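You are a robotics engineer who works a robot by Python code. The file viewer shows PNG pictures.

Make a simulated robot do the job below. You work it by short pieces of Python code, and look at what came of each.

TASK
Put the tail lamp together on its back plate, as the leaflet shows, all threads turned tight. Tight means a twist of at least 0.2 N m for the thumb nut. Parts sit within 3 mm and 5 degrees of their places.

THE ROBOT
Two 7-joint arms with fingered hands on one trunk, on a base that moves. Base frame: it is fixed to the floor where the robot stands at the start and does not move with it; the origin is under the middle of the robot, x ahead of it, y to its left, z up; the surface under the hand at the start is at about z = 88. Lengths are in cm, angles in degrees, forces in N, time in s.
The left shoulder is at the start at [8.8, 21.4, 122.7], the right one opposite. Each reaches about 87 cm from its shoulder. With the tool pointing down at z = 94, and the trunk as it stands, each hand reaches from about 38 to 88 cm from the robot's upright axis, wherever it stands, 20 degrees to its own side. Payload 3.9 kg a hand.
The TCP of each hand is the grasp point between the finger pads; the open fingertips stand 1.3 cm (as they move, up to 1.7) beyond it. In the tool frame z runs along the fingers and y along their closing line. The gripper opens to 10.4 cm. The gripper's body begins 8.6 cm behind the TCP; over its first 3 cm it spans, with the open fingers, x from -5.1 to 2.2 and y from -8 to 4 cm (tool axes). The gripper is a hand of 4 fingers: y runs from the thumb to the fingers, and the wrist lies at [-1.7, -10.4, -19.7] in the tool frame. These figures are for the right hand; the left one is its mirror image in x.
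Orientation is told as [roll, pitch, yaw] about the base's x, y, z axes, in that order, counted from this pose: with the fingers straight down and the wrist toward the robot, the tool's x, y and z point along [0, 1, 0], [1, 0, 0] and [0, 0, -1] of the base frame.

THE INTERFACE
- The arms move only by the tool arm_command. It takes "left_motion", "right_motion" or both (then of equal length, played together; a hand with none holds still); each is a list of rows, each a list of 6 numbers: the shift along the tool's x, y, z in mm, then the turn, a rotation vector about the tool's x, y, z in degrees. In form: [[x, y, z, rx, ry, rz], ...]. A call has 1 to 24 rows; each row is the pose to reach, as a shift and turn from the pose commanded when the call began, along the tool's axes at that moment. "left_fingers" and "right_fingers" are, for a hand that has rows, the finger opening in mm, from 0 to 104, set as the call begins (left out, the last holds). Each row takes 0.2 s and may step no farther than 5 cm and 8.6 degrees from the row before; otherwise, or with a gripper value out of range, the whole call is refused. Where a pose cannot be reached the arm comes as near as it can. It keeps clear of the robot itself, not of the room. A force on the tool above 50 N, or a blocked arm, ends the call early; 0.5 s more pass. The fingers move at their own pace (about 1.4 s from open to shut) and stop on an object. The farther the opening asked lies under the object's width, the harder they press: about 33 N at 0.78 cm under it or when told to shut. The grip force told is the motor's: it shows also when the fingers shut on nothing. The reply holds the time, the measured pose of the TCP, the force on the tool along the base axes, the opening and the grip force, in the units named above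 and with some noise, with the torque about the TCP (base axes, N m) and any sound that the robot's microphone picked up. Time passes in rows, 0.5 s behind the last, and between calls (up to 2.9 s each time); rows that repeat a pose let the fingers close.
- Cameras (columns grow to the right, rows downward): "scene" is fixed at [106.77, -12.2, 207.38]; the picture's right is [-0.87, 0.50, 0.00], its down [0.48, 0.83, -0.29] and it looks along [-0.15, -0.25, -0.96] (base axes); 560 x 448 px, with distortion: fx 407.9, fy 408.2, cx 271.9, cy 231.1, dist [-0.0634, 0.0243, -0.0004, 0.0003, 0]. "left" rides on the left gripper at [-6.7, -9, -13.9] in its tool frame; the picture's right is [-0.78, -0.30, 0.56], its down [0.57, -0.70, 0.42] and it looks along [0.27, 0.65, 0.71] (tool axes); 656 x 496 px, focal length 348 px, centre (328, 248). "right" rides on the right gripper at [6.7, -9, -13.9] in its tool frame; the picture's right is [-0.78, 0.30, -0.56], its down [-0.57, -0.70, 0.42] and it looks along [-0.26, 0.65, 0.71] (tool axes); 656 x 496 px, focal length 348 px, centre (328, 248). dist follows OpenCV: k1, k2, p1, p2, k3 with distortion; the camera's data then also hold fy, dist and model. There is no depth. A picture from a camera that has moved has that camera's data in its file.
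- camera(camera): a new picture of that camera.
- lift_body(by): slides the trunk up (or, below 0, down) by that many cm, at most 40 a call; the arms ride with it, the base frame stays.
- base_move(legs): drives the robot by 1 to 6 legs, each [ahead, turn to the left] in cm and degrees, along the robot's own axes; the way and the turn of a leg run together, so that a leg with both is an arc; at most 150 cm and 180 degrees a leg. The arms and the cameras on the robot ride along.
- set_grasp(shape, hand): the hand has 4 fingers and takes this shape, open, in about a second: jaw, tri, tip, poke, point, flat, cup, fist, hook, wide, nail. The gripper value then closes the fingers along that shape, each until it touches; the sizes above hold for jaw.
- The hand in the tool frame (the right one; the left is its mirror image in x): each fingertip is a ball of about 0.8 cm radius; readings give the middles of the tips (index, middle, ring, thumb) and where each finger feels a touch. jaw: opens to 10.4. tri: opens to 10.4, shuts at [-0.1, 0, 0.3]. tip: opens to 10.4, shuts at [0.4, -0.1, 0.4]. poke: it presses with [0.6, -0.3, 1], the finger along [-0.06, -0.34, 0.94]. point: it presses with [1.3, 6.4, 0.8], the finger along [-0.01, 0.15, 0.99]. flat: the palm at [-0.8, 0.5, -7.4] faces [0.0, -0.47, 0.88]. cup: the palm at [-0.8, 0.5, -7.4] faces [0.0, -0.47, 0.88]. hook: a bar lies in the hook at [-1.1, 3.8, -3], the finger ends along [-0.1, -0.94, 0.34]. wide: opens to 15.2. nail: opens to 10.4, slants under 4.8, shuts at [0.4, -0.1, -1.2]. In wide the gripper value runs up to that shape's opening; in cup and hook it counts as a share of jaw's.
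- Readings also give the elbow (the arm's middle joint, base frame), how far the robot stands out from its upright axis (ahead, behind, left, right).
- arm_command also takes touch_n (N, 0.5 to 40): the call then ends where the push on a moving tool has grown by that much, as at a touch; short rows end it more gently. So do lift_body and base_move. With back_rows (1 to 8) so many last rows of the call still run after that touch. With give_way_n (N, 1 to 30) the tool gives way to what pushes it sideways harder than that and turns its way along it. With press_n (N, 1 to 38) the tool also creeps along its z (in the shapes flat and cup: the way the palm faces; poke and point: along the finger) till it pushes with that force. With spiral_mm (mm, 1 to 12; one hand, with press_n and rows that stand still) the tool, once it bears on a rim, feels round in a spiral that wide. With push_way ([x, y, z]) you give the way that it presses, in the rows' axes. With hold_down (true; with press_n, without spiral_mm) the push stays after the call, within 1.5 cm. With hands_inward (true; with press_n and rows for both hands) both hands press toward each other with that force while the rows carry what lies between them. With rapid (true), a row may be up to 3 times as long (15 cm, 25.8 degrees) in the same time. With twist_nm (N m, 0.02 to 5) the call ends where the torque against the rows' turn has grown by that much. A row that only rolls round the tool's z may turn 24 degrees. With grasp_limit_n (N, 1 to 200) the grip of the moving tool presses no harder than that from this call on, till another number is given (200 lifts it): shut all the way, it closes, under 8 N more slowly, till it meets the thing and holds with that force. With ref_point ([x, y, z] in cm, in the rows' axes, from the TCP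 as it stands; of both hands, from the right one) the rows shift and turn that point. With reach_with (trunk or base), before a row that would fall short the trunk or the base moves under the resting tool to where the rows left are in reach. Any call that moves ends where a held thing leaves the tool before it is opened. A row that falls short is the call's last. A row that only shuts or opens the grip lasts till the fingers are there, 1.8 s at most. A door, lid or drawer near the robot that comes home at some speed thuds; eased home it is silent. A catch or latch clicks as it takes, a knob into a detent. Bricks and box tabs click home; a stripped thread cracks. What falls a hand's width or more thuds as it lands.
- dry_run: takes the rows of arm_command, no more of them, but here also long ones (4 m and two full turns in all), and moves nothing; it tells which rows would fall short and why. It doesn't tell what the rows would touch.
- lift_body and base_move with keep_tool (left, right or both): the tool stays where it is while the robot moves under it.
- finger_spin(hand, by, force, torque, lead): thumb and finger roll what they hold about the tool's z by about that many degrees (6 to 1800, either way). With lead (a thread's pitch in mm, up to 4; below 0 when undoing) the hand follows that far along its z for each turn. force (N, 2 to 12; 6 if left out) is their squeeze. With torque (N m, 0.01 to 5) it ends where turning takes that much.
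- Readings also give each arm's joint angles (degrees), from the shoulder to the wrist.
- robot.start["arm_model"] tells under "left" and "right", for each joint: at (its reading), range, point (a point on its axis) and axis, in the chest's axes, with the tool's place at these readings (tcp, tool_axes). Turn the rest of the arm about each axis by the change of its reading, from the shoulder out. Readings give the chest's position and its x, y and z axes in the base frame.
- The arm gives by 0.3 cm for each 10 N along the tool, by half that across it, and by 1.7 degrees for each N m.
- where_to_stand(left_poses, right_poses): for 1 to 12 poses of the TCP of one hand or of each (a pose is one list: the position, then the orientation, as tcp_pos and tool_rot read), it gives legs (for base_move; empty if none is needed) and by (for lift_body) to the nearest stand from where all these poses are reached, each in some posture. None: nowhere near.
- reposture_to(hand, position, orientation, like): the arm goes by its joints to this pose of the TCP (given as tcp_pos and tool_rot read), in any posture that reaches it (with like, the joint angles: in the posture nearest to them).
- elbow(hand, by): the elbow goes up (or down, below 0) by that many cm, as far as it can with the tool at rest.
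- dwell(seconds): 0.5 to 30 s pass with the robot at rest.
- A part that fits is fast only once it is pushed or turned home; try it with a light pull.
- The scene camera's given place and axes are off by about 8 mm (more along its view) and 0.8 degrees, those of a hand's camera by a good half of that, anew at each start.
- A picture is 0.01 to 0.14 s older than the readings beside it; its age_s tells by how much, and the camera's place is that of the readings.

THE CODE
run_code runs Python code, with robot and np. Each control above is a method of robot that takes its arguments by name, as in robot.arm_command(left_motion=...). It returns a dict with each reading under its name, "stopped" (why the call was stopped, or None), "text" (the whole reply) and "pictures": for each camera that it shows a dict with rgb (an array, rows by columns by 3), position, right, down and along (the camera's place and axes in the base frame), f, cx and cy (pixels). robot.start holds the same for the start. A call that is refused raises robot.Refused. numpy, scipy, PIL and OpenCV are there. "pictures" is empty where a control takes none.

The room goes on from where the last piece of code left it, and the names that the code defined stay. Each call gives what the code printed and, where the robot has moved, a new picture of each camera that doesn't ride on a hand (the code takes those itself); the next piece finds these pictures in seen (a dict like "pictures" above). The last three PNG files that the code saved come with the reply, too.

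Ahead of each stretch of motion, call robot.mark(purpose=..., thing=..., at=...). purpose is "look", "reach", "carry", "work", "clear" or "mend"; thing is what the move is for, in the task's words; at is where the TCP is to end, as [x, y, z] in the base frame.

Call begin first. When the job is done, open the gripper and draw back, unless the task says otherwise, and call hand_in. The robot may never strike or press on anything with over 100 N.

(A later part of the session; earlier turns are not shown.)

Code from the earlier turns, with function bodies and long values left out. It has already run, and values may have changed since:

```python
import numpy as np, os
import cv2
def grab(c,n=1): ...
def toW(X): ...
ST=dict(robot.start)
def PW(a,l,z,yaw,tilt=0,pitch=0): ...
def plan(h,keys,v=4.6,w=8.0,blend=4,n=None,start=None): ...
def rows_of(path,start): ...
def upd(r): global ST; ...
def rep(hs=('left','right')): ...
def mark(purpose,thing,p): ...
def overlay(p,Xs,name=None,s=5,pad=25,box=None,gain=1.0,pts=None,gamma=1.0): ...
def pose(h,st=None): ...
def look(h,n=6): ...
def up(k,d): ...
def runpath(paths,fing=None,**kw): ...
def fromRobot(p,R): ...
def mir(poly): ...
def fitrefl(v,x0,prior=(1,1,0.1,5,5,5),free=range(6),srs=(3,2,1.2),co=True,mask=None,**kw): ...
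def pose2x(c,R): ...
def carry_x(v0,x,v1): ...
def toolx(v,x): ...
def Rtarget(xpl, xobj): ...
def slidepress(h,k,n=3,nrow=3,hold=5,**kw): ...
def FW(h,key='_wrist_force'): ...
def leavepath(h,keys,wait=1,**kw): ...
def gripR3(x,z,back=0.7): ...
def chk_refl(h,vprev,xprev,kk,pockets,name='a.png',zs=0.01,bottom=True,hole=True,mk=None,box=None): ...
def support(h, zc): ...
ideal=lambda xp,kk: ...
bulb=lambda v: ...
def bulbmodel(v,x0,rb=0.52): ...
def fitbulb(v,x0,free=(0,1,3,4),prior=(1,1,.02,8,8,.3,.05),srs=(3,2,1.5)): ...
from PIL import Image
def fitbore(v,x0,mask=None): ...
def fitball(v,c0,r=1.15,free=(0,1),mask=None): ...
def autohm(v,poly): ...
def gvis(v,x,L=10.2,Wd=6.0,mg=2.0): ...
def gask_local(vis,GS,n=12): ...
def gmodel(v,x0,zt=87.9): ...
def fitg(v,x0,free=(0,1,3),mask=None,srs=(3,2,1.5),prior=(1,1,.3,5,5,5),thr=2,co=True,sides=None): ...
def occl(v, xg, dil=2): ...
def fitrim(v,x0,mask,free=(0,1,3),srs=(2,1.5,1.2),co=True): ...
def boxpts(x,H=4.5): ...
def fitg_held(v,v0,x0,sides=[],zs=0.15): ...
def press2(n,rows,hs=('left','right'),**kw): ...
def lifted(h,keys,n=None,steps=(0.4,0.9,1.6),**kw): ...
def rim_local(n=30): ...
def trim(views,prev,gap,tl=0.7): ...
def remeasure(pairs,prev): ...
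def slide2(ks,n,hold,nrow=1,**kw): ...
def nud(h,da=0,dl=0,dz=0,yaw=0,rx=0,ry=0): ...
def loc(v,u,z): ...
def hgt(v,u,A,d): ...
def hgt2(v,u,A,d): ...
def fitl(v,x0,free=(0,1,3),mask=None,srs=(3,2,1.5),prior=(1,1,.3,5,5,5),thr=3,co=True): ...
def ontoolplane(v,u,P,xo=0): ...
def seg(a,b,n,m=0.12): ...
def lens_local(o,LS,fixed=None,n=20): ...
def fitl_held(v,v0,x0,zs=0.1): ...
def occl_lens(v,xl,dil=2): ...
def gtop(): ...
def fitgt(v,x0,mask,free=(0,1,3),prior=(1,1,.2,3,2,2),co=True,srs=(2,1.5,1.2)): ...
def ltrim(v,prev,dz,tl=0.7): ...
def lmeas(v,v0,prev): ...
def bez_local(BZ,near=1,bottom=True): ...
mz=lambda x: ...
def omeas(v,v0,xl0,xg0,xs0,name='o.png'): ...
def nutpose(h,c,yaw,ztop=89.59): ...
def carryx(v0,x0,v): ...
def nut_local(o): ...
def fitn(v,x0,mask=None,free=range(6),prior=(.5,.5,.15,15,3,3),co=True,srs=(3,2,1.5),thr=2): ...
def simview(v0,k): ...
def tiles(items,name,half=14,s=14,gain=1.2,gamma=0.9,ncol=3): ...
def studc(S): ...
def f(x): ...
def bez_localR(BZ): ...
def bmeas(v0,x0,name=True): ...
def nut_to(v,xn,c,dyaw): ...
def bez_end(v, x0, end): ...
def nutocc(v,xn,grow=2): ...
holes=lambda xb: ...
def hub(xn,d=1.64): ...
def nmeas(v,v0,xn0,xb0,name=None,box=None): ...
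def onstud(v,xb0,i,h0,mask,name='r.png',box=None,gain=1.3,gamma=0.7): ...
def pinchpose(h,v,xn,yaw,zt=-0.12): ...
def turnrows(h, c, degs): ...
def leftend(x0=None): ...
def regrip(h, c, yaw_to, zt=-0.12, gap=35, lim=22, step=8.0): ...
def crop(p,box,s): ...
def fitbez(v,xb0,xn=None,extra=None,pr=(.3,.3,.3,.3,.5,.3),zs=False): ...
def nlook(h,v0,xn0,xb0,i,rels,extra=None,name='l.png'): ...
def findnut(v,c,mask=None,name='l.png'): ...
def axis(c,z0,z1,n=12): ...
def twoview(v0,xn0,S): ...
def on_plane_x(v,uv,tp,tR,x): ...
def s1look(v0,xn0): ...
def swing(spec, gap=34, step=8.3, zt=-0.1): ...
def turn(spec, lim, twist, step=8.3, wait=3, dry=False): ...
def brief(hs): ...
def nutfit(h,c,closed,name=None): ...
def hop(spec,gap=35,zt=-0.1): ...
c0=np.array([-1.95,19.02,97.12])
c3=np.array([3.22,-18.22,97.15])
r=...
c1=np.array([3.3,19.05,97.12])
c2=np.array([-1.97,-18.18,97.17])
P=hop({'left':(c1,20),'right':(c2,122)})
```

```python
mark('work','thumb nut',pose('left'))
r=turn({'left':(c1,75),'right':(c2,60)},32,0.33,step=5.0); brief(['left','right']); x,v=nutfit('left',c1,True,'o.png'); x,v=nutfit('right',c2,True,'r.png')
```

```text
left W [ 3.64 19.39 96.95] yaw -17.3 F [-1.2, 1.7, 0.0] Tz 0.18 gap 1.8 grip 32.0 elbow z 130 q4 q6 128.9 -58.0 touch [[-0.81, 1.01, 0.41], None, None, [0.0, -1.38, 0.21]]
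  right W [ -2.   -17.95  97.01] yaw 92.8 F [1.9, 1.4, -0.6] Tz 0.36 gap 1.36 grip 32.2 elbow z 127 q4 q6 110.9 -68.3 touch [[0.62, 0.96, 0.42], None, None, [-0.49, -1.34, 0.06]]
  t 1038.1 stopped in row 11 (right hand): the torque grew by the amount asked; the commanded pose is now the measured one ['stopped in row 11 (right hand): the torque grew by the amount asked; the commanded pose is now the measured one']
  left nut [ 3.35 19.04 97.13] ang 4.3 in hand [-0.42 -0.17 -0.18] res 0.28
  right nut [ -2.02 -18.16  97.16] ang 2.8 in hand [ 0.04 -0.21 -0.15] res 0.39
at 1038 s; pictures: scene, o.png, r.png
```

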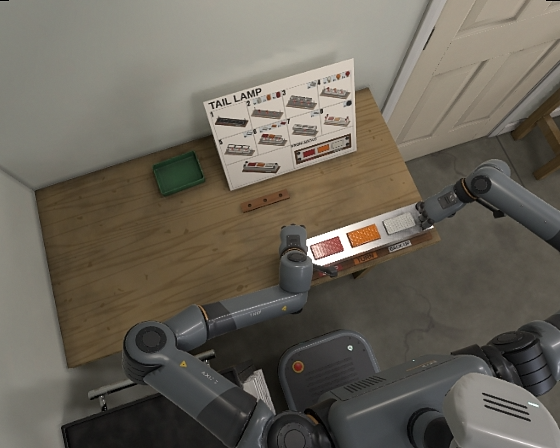

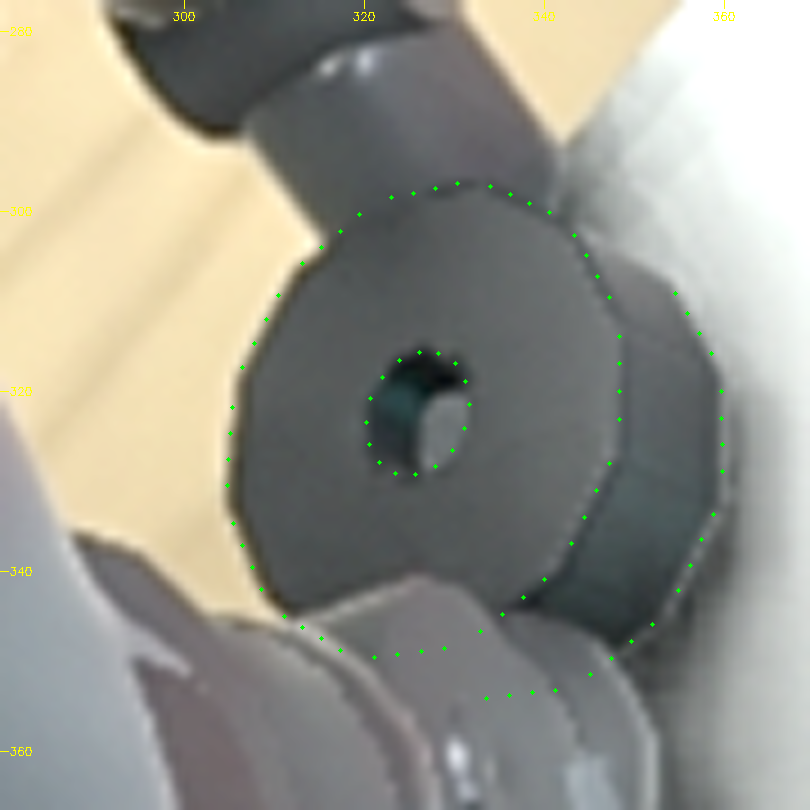

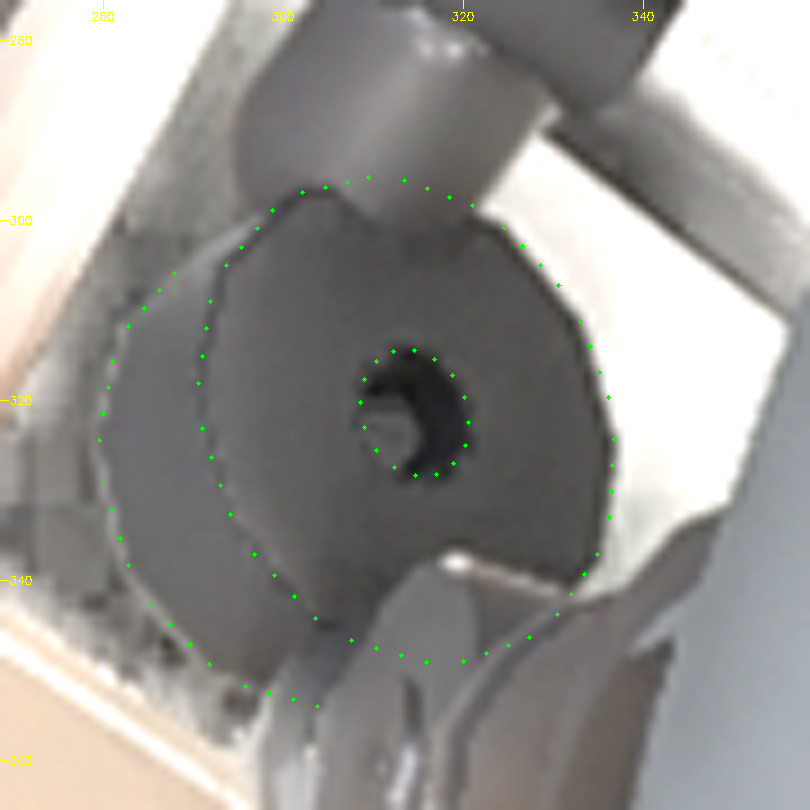

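```python
mark('work','thumb nut',pose('left'))
N=11; ps=turnrows('left',c1,55*np.arange(1,N+1)/N)
r=upd(robot.arm_command(left_motion=rows_of(ps,pose('left')),right_motion=[[0]*6]*N,right_fingers=36,twist_nm=0.14)); brief(['left','right']); x,v=nutfit('left',c1,True,'o.png')
```

```text
left W [ 4.55 19.27 96.98] yaw -63.4 F [0.3, -3.6, -0.4] Tz 0.22 gap 1.76 grip 31.8 elbow z 137 q4 q6 121.2 -14.9 touch [[-1.02, 0.96, 0.3], None, None, [-0.36, -1.28, 0.23]]
  right W [ -1.88 -17.95  97.06] yaw 91.9 F [0.0, 0.0, 0.1] Tz -0.01 gap 3.66 grip 0.0 elbow z 127 q4 q6 111.1 -67.5 touch None
  t 1041.1 stopped in row 11 (left hand): the torque grew by the amount asked; the commanded pose is now the measured one ['stopped in row 11 (left hand): the torque grew by the amount asked; the commanded pose is now the measured one']
  left nut [ 3.45 18.94 97.11] ang 11.1 in hand [-1.14 -0.19 -0.14] res 0.25
at 1041 s; pictures: scene, o.png
```

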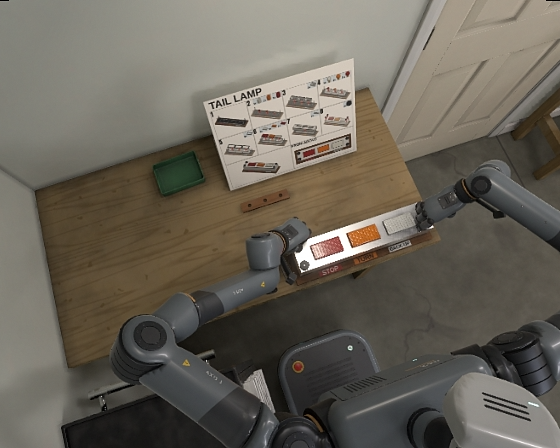

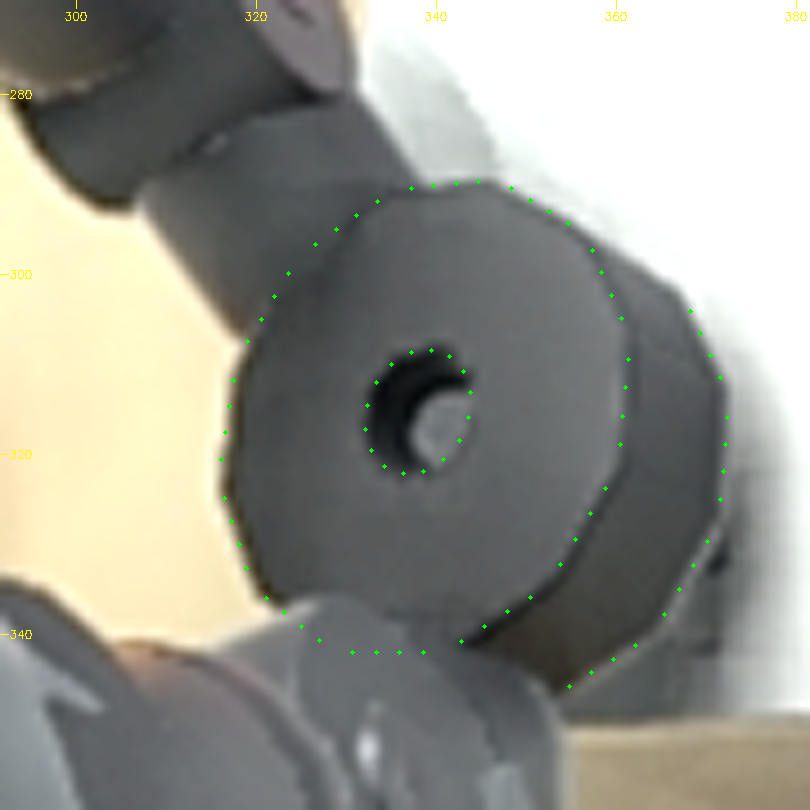

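```python
c1=np.array([3.27,19.05,97.12])
mark('work','thumb nut',pinchpose('left',None,c1,25))
swing({'left':(c1,25)},gap=35); brief(['left']); x,v=nutfit('left',c1,False,'r.png')
r=turn({'left':(c1,55)},32,0.33,step=4.0); brief(['left']); x,v=nutfit('left',c1,True,'o.png')
```

```text
left W [ 2.82 19.33 97.1 ] yaw 24.6 F [0.0, 0.1, -0.5] Tz 0.04 gap 3.43 grip 0.0 elbow z 125 q4 q6 125.2 -94.0 touch None
  t 1044.8 None []
  left nut [ 3.18 19.03 97.07] ang 12.2 in hand [-0.43  0.21  0.03] res 0.27
  left W [ 3.13 19.57 96.98] yaw 11.6 F [0.2, 0.6, 1.3] Tz 0.28 gap 1.75 grip 32.4 elbow z 127 q4 q6 127.8 -84.1 touch [[-0.8, 1.27, 0.33], None, None, [-0.3, -1.06, 0.31]]
  t 1047.9 stopped in row 8 (left hand): the torque grew by the amount asked; the commanded pose is now the measured one ['stopped in row 8 (left hand): the torque grew by the amount asked; the commanded pose is now the measured one']
  left nut [ 3.35 19.06 97.09] ang 13.8 in hand [-0.54  0.11 -0.11] res 0.26
at 1048 s; pictures: scene, r.png, o.png
```

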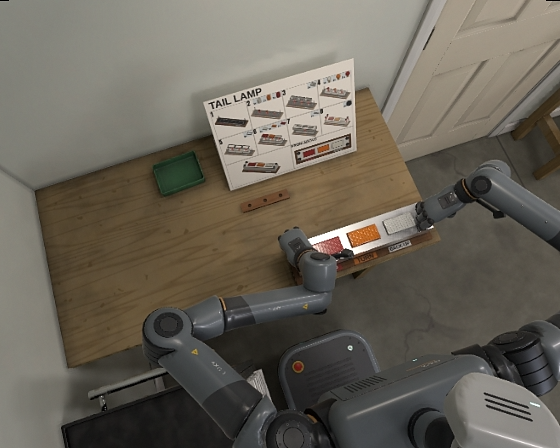

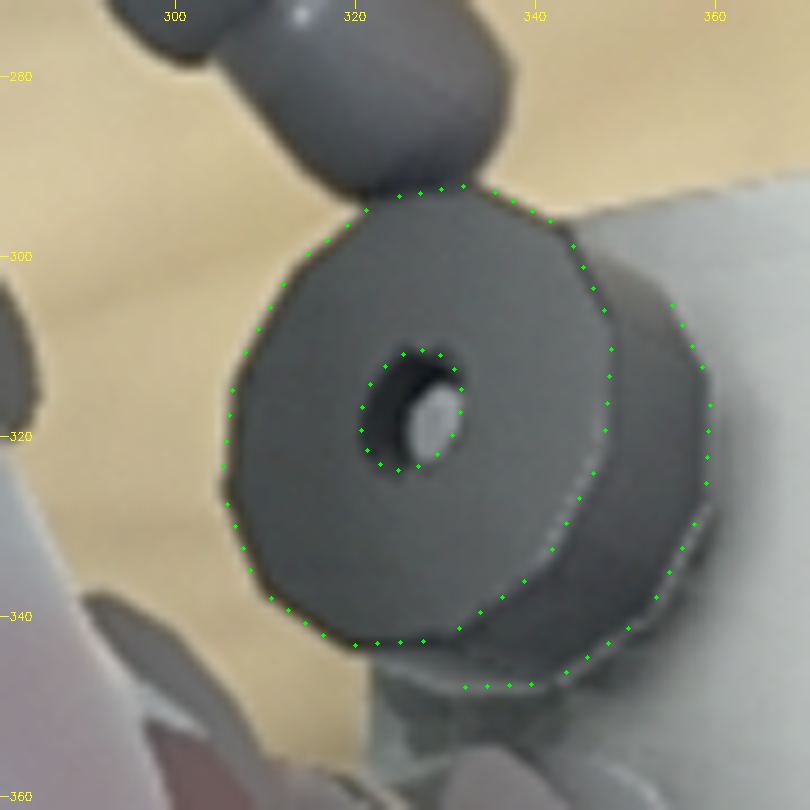

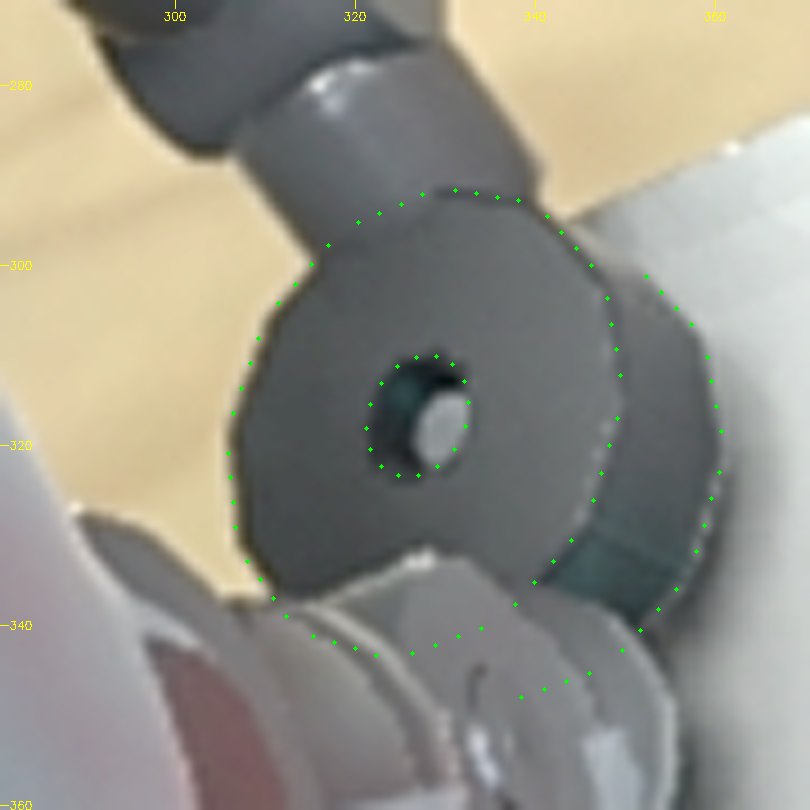

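```python
c0=np.array([-1.95,19.06,97.12]); c3=np.array([3.22,-18.22,97.15])
P=hop({'left':(c0,32),'right':(c3,105)})
print(robot.dry_run(left_motion=rows_of(P['left'],pose('left')),right_motion=rows_of(P['right'],pose('right')))['text'].split('\n')[0])
mark('reach','thumb nut',P['left'][-1])
for h in P: P[h]=[P[h][0]]+P[h]
runpath(P,{'left':36,'right':36}); brief(['left','right'])
xa_,v=nutfit('left',c0,False); xb_,v=nutfit('right',c3,False)
mark('work','thumb nut',pose('left'))
r=turn({'left':(c0,40),'right':(c3,40)},32,0.30,step=3.5); brief(['left','right']); x,v=nutfit('left',c0,True,'o.png'); x,v=nutfit('right',c3,True,'r.png')
```

```text
left [[3.1, 19.6, 97.0], [3.1, 19.6, 98.0], [2.2, 19.6, 99.3], [0.2, 19.5, 99.3], [-1.7, 19.5, 99.2], [-2.1, 19.5, 97.8], [-2.1, 19.5, 97.0]]
right [[-1.9, -18.0, 97.0], [-1.9, -18.0, 98.0], [-0.8, -18.0, 99.3], [1.2, -18.0, 99.3], [3.2, -18.0, 99.3], [3.6, -18.0, 97.8], [3.6, -18.0, 97.1]]
every row is in reach
  left W [-1.99 19.5  97.06] yaw 31.2 F [0.7, 0.7, 1.0] Tz -0.01 gap 3.69 grip 0.1 elbow z 124 q4 q6 131.4 -103.4 touch None
  right W [  3.52 -18.07  97.2 ] yaw 105.2 F [-0.1, 0.0, 0.0] Tz -0.01 gap 3.66 grip 0.0 elbow z 122 q4 q6 95.8 -84.6 touch None
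  t 1050.8 None []
  left nut [-1.91 19.04 97.09] ang 18.2 in hand [-0.43 -0.17 -0.03] res 0.29
  right nut [  3.24 -18.27  97.18] ang 6.8 in hand [ 0.32 -0.12  0.02] res 0.38
  left W [-2.06 19.49 97.03] yaw 25.9 F [-0.7, 0.4, 1.0] Tz 0.29 gap 1.74 grip 31.7 elbow z 125 q4 q6 132.9 -100.2 touch [[-0.78, 1.05, 0.4], None, None, [-0.03, -1.28, 0.18]]
  right W [  3.36 -18.01  97.15] yaw 98.4 F [1.4, 1.5, 0.8] Tz 0.01 gap 1.58 grip 31.6 elbow z 122 q4 q6 98.4 -80.0 touch [[0.54, 0.98, 0.35], None, None, [-0.18, -1.38, 0.2]]
  t 1054.2 stopped in row 6 (left hand): the torque grew by the amount asked; the commanded pose is now the measured one ['stopped in row 6 (left hand): the torque grew by the amount asked; the commanded pose is now the measured one']
  left nut [-1.9  19.04 97.11] ang 18.6 in hand [-0.47 -0.06 -0.08] res 0.28
  right nut [  3.27 -18.13  97.14] ang 7.7 in hand [ 0.11 -0.11  0.01] res 0.35
at 1054 s; pictures: scene, o.png, r.png
```

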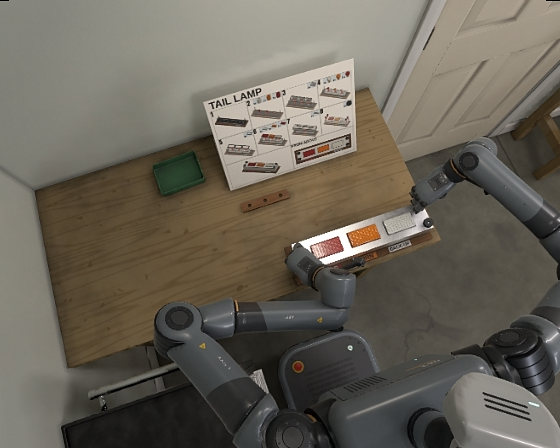

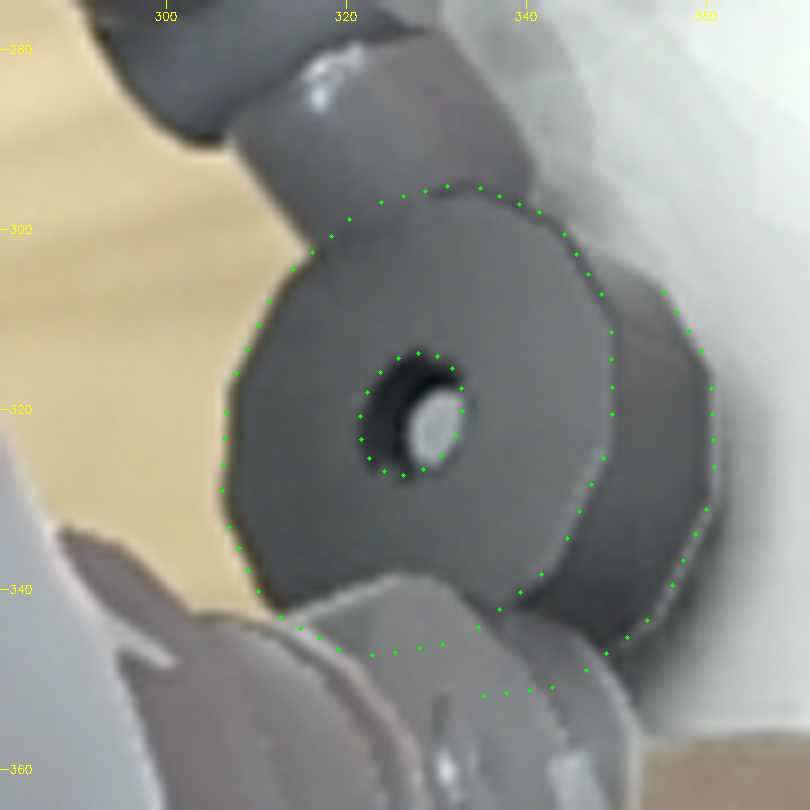

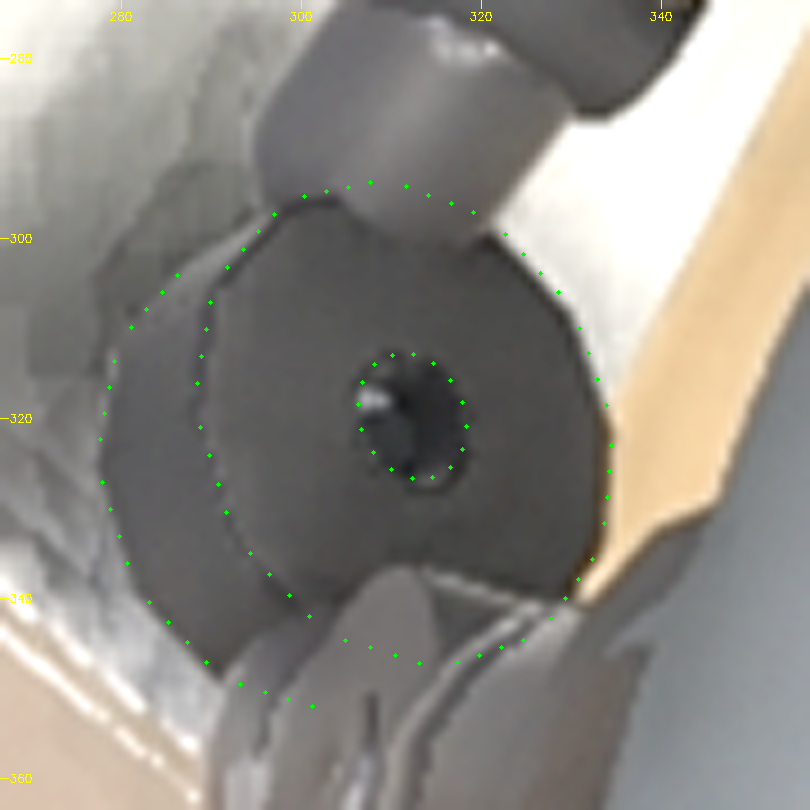

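```python
mark('work','thumb nut',pose('right'))
N=12; ps=turnrows('right',np.array([3.27,-18.15,97.15]),42*np.arange(1,N+1)/N)
r=upd(robot.arm_command(right_motion=rows_of(ps,pose('right')),left_motion=[[0]*6]*N,left_fingers=38,twist_nm=0.31)); brief(['left','right']); x,v=nutfit('right',c3,True,'r.png'); x,v=nutfit('left',c0,False)
```

```text
left W [-2.25 19.49 97.01] yaw 25.3 F [-0.3, 0.3, -0.4] Tz 0.01 gap 4.0 grip 0.0 elbow z 125 q4 q6 133.0 -99.9 touch None
  right W [  3.31 -17.96  97.02] yaw 86.9 F [1.3, 2.9, -0.1] Tz 0.33 gap 1.46 grip 31.4 elbow z 123 q4 q6 102.4 -71.5 touch [[0.67, 1.0, 0.38], None, None, [-0.36, -1.37, 0.19]]
  t 1055.8 stopped in row 4 (right hand): the torque grew by the amount asked; the commanded pose is now the measured one ['stopped in row 4 (right hand): the torque grew by the amount asked; the commanded pose is now the measured one']
  right nut [  3.26 -18.11  97.05] ang 6.9 in hand [ 0.04 -0.16 -0.03] res 0.41
  left nut [-2.09 19.05 97.06] ang 16.9 in hand [-0.47 -0.04 -0.05] res 0.31
at 1056 s; pictures: scene, r.png
```

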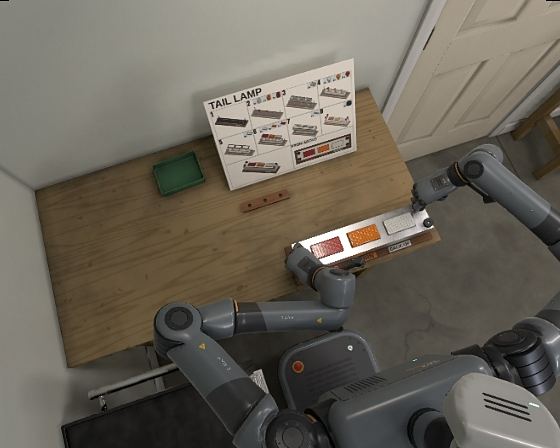

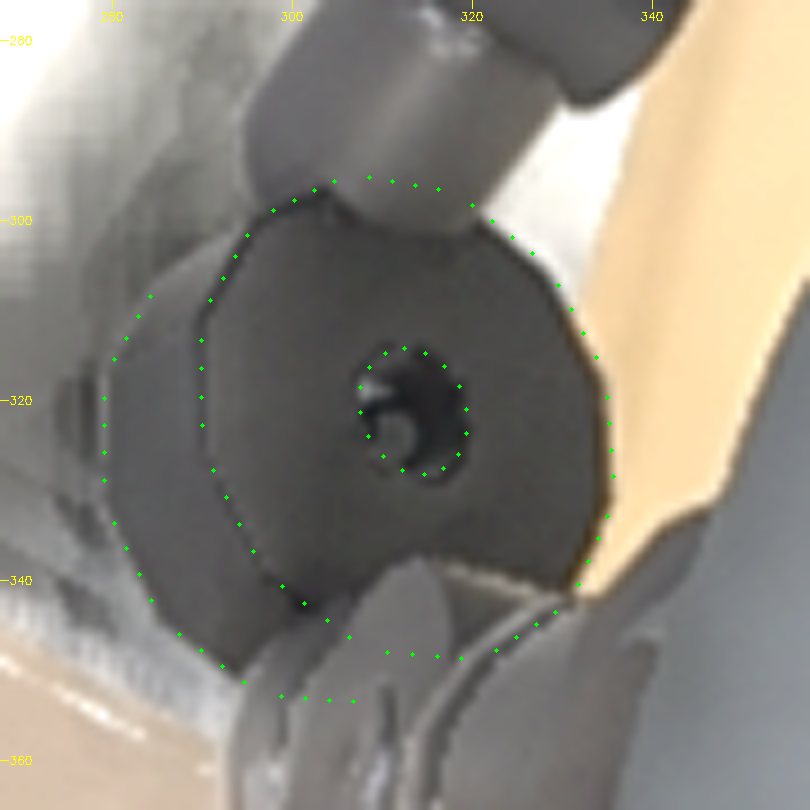

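```python
kL=PW(5,32,106,25); kR=PW(7.5,-29,105,95)
pl=[pose('left')]*2+plan('left',[up(pose('left'),4.5),kL],v=3.0,blend=2.5,n=9)
pr=[pose('right')]*2+plan('right',[up(pose('right'),4.5),kR],v=3.0,blend=2.5,n=len(pl)-2)
print(len(pl),len(pr),[np.round(toW(p[0]),1).tolist() for p in pr])
print(robot.dry_run(left_motion=rows_of(pl,pose('left')),right_motion=rows_of(pr,pose('right')))['text'].split('\n')[0])
mark('clear','tail lamp',kR)
runpath({'left':pl[:6],'right':pr[:6]},{'right':38})
runpath({'left':pl[6:],'right':pr[6:]},{'left':104,'right':104}); rep()
VF=look('right',8); VG=look('left',8); sc=grab('scene',8)
Image.fromarray(VF['rgb']).resize((1312,992),Image.BICUBIC).save('r.png')
Image.fromarray(VG['rgb']).resize((1312,992),Image.BICUBIC).save('l.png')
Image.fromarray(cv2.resize(sc['rgb'][40:330,130:470],None,fx=4,fy=4,interpolation=cv2.INTER_CUBIC)).save('s.png')
```

```text
11 11 [[3.3, -18.0, 97.0], [3.3, -18.0, 97.0], [3.3, -18.0, 98.1], [3.3, -18.1, 100.2], [3.8, -19.2, 101.8], [4.5, -21.1, 102.5], [5.2, -23.0, 103.1], [5.9, -24.8, 103.7], [6.6, -26.7, 104.3], [7.2, -28.2, 104.8], [7.5, -29.0, 105.0]]
every row is in reach
t 1059.8 stopped None
left W [  5.24  31.74 105.69] rpy [-0.11 -0.2  24.65] F [0.8, -0.9, 0.0] T [-0.05, 0.0, -0.01] gap 9.08 grip 0.0
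   q [70.3, 74.9, -84.2, 138.5, 41.9, -85.5, 111.3] elbow [-19.32  60.58 132.38] tips [[-1.23, 5.82, 0.24], [1.04, -0.47, -4.53], [3.0, -0.68, -5.31], [-0.03, -5.98, 0.13]]
right W [  7.41 -28.86 105.08] rpy [ 0.38 -0.13 95.01] F [-0.7, 0.1, 0.6] T [0.02, -0.01, 0.01] gap 10.19 grip 0.1
   q [35.2, 73.0, -23.4, 75.5, 113.9, -97.5, -87.0] elbow [-24.43 -33.19 124.58] tips [[1.19, 5.57, 0.42], [-1.15, -0.24, -4.63], [-2.93, -0.66, -5.37], [0.02, -5.94, 0.11]]
left joints allow a turn about the tool's z of: [270.0, -70.0]
right joints allow a turn about the tool's z of: [80.0, -100.0]
stops so far: 1
at 1063 s; pictures: scene, r.png, l.png, s.png
```

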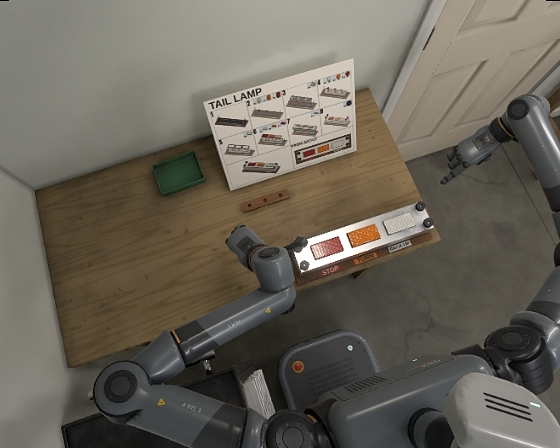

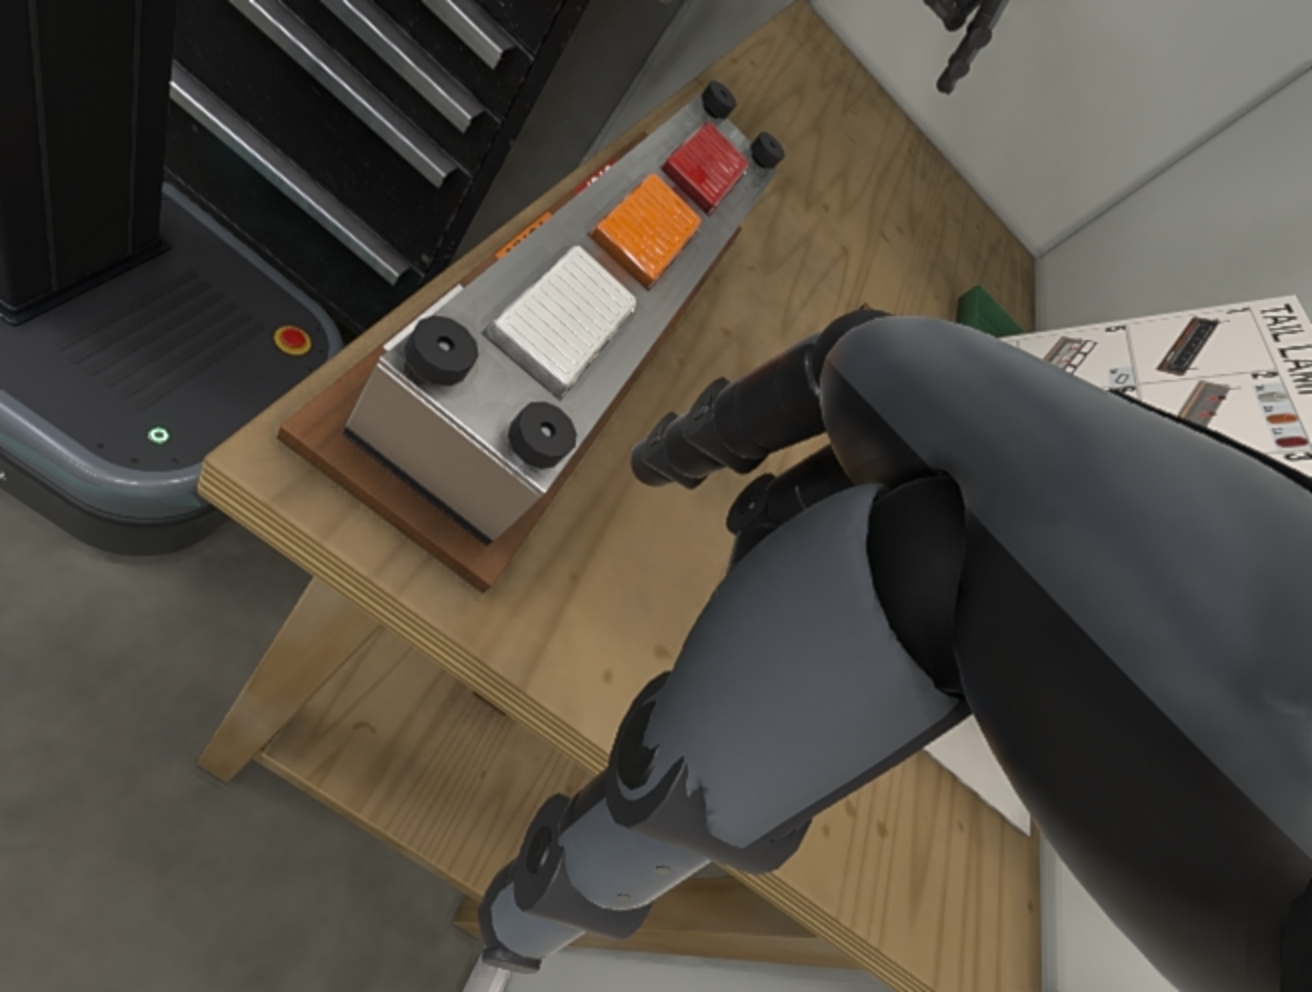

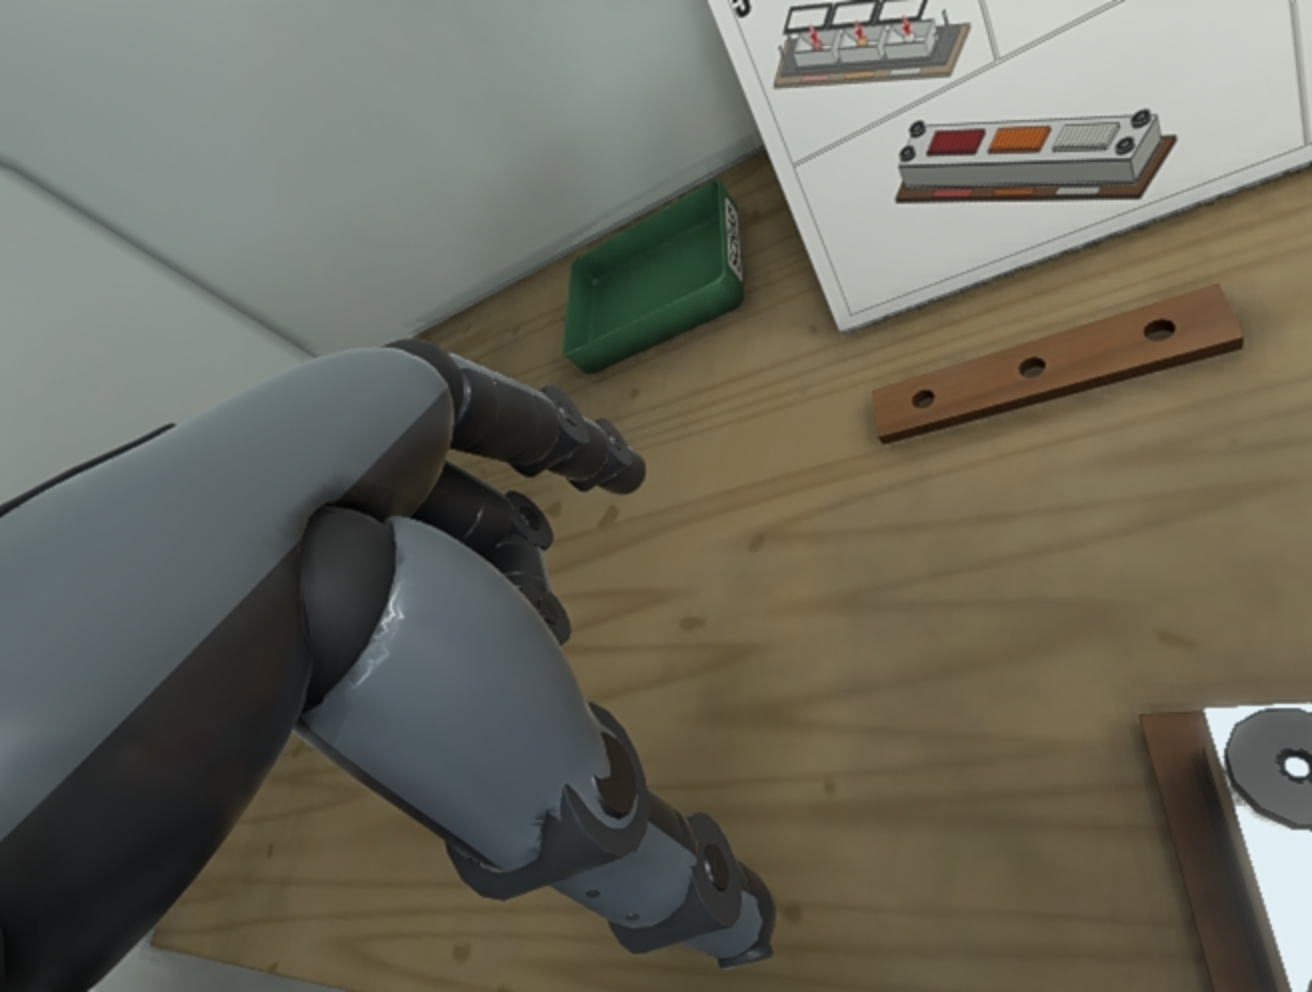

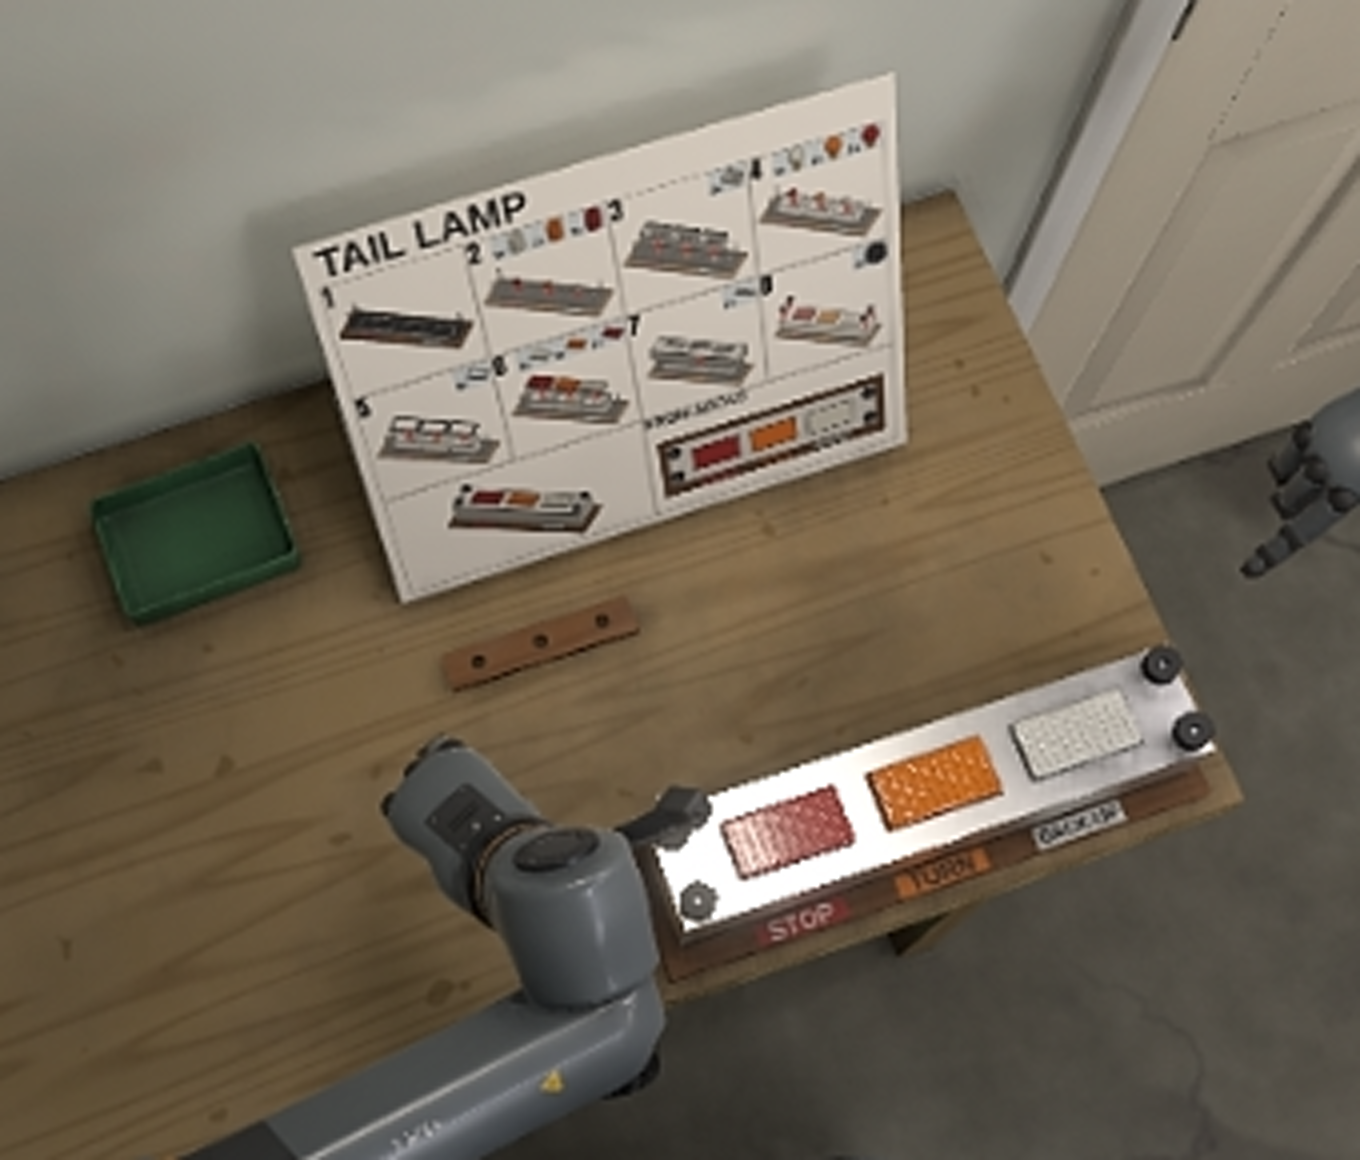

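```python
v=VF; N4=[[-1.95,19.05,97.1],[3.25,19.05,97.1],[-1.97,-18.2,97.15],[3.23,-18.2,97.15]]
ex=np.zeros((496,656),bool)
for c in N4: ex|=nutocc(v,np.r_[c,0,0,0],3)
xbF,me=fitbez(v,np.array([0.65,0.45,95.5,-90.1,0,0]),None,extra=ex,pr=(.3,.3,.2,.3,.5,.5))
ms=[]
for c in N4[2:]:
    x,m=fitn(v,[*c,5,0,0],mask=None,free=(0,1,2,3),prior=(.5,.5,.1,30,3,3)); ms.append(m(x)[0])
overlay(v,[me(xbF)[0]]+ms,'o.png',s=4.5,box=(130,25,410,300),gain=1.3,gamma=0.8)
a=robot.start['pictures']['scene']['rgb']
Image.fromarray(np.hstack([cv2.resize(p[40:380,30:460],None,fx=1.6,fy=1.6,interpolation=cv2.INTER_CUBIC) for p in (a,sc['rgb'])])).save('s.png')
```

```text
fit [0.603, 0.307, 95.437, -90.101, -0.027, -0.457] n [316] med px 0.10
holes [[-1.96, 18.93, 95.41], [3.24, 18.92, 95.45], [-2.03, -18.31, 95.42], [3.17, -18.32, 95.47]]
fit [-2.038, -18.391, 97.158, -1.142, 0.0, 0.0] n [82] med px 0.14
fit [3.141, -18.333, 97.09, 7.985, 0.0, 0.0] n [82] med px 0.08
at 1063 s; pictures: o.png, s.png
```

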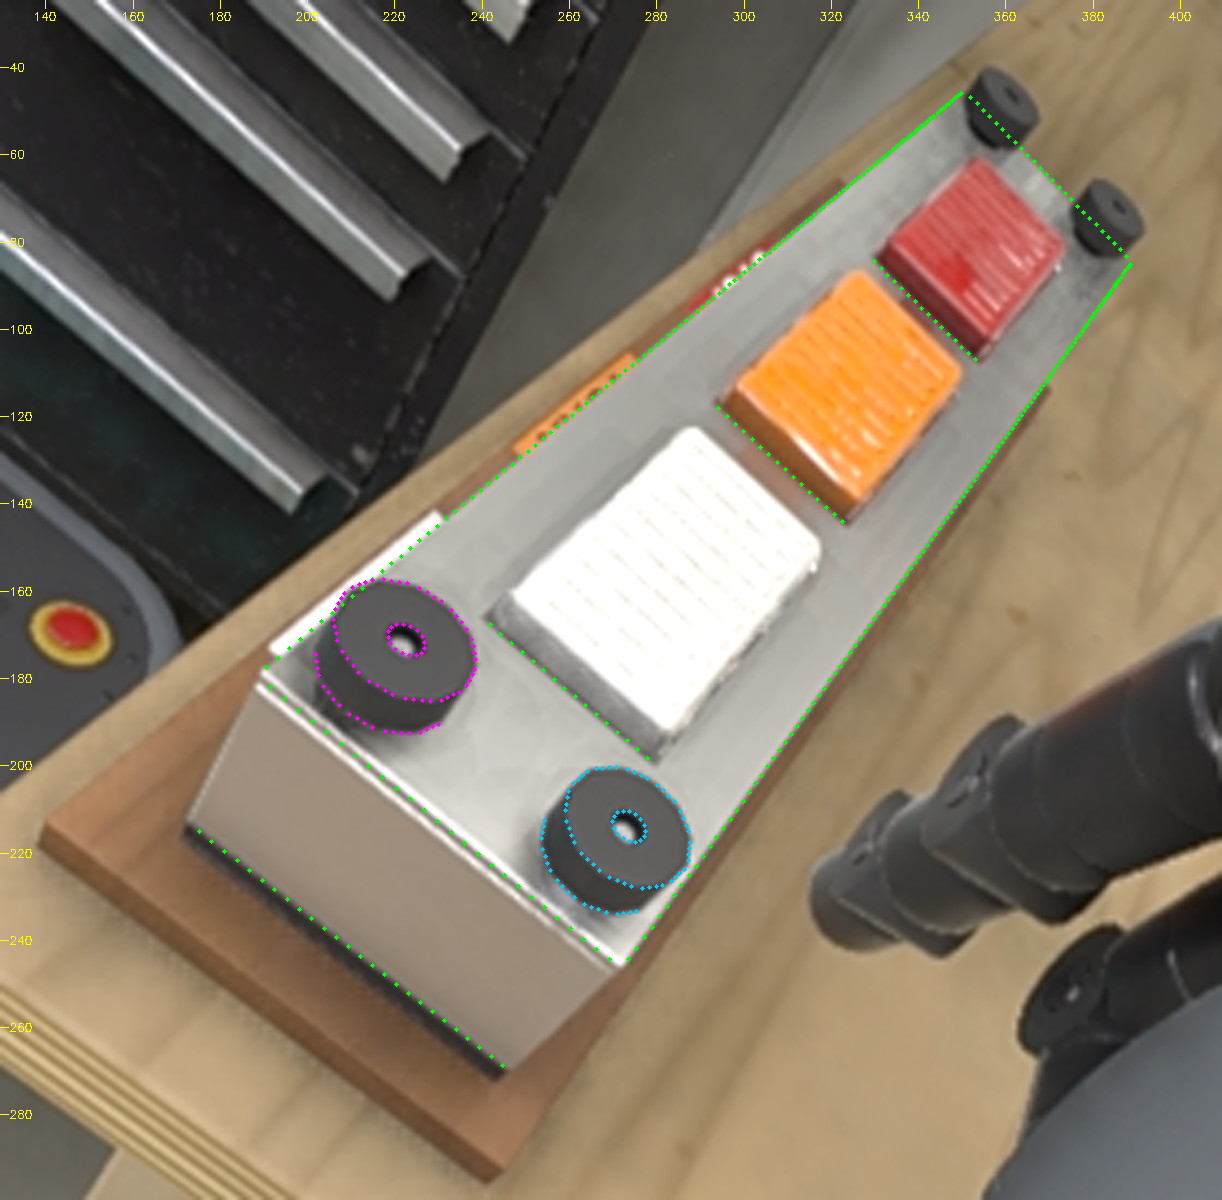

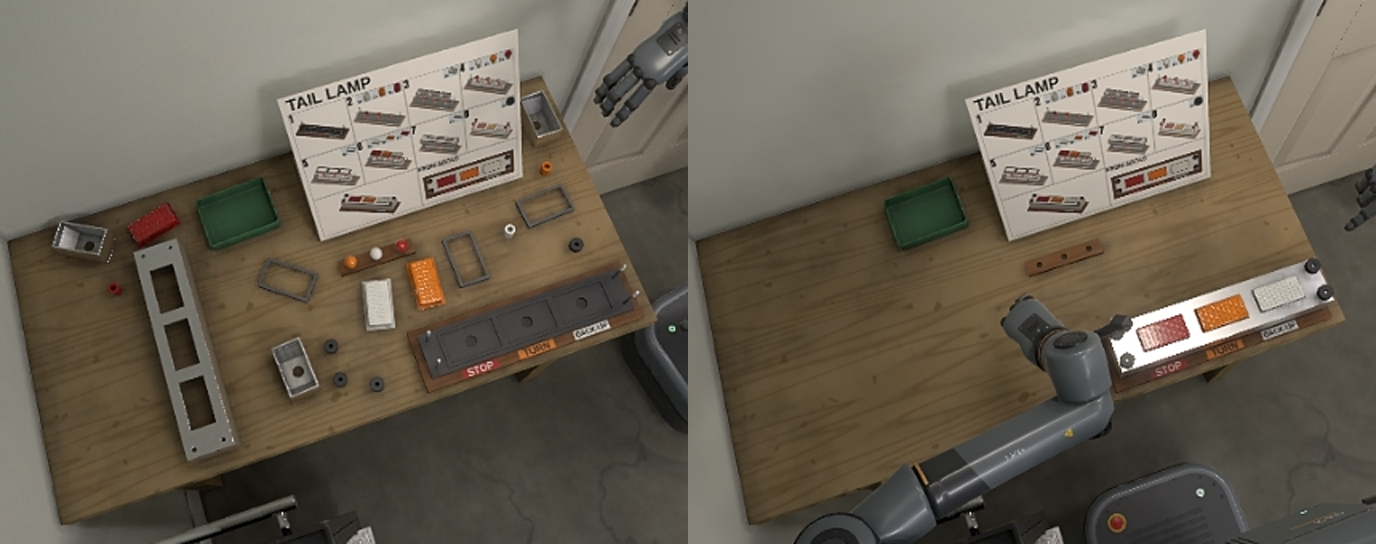

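Request:
hand_in()

```text
Handed in.
```

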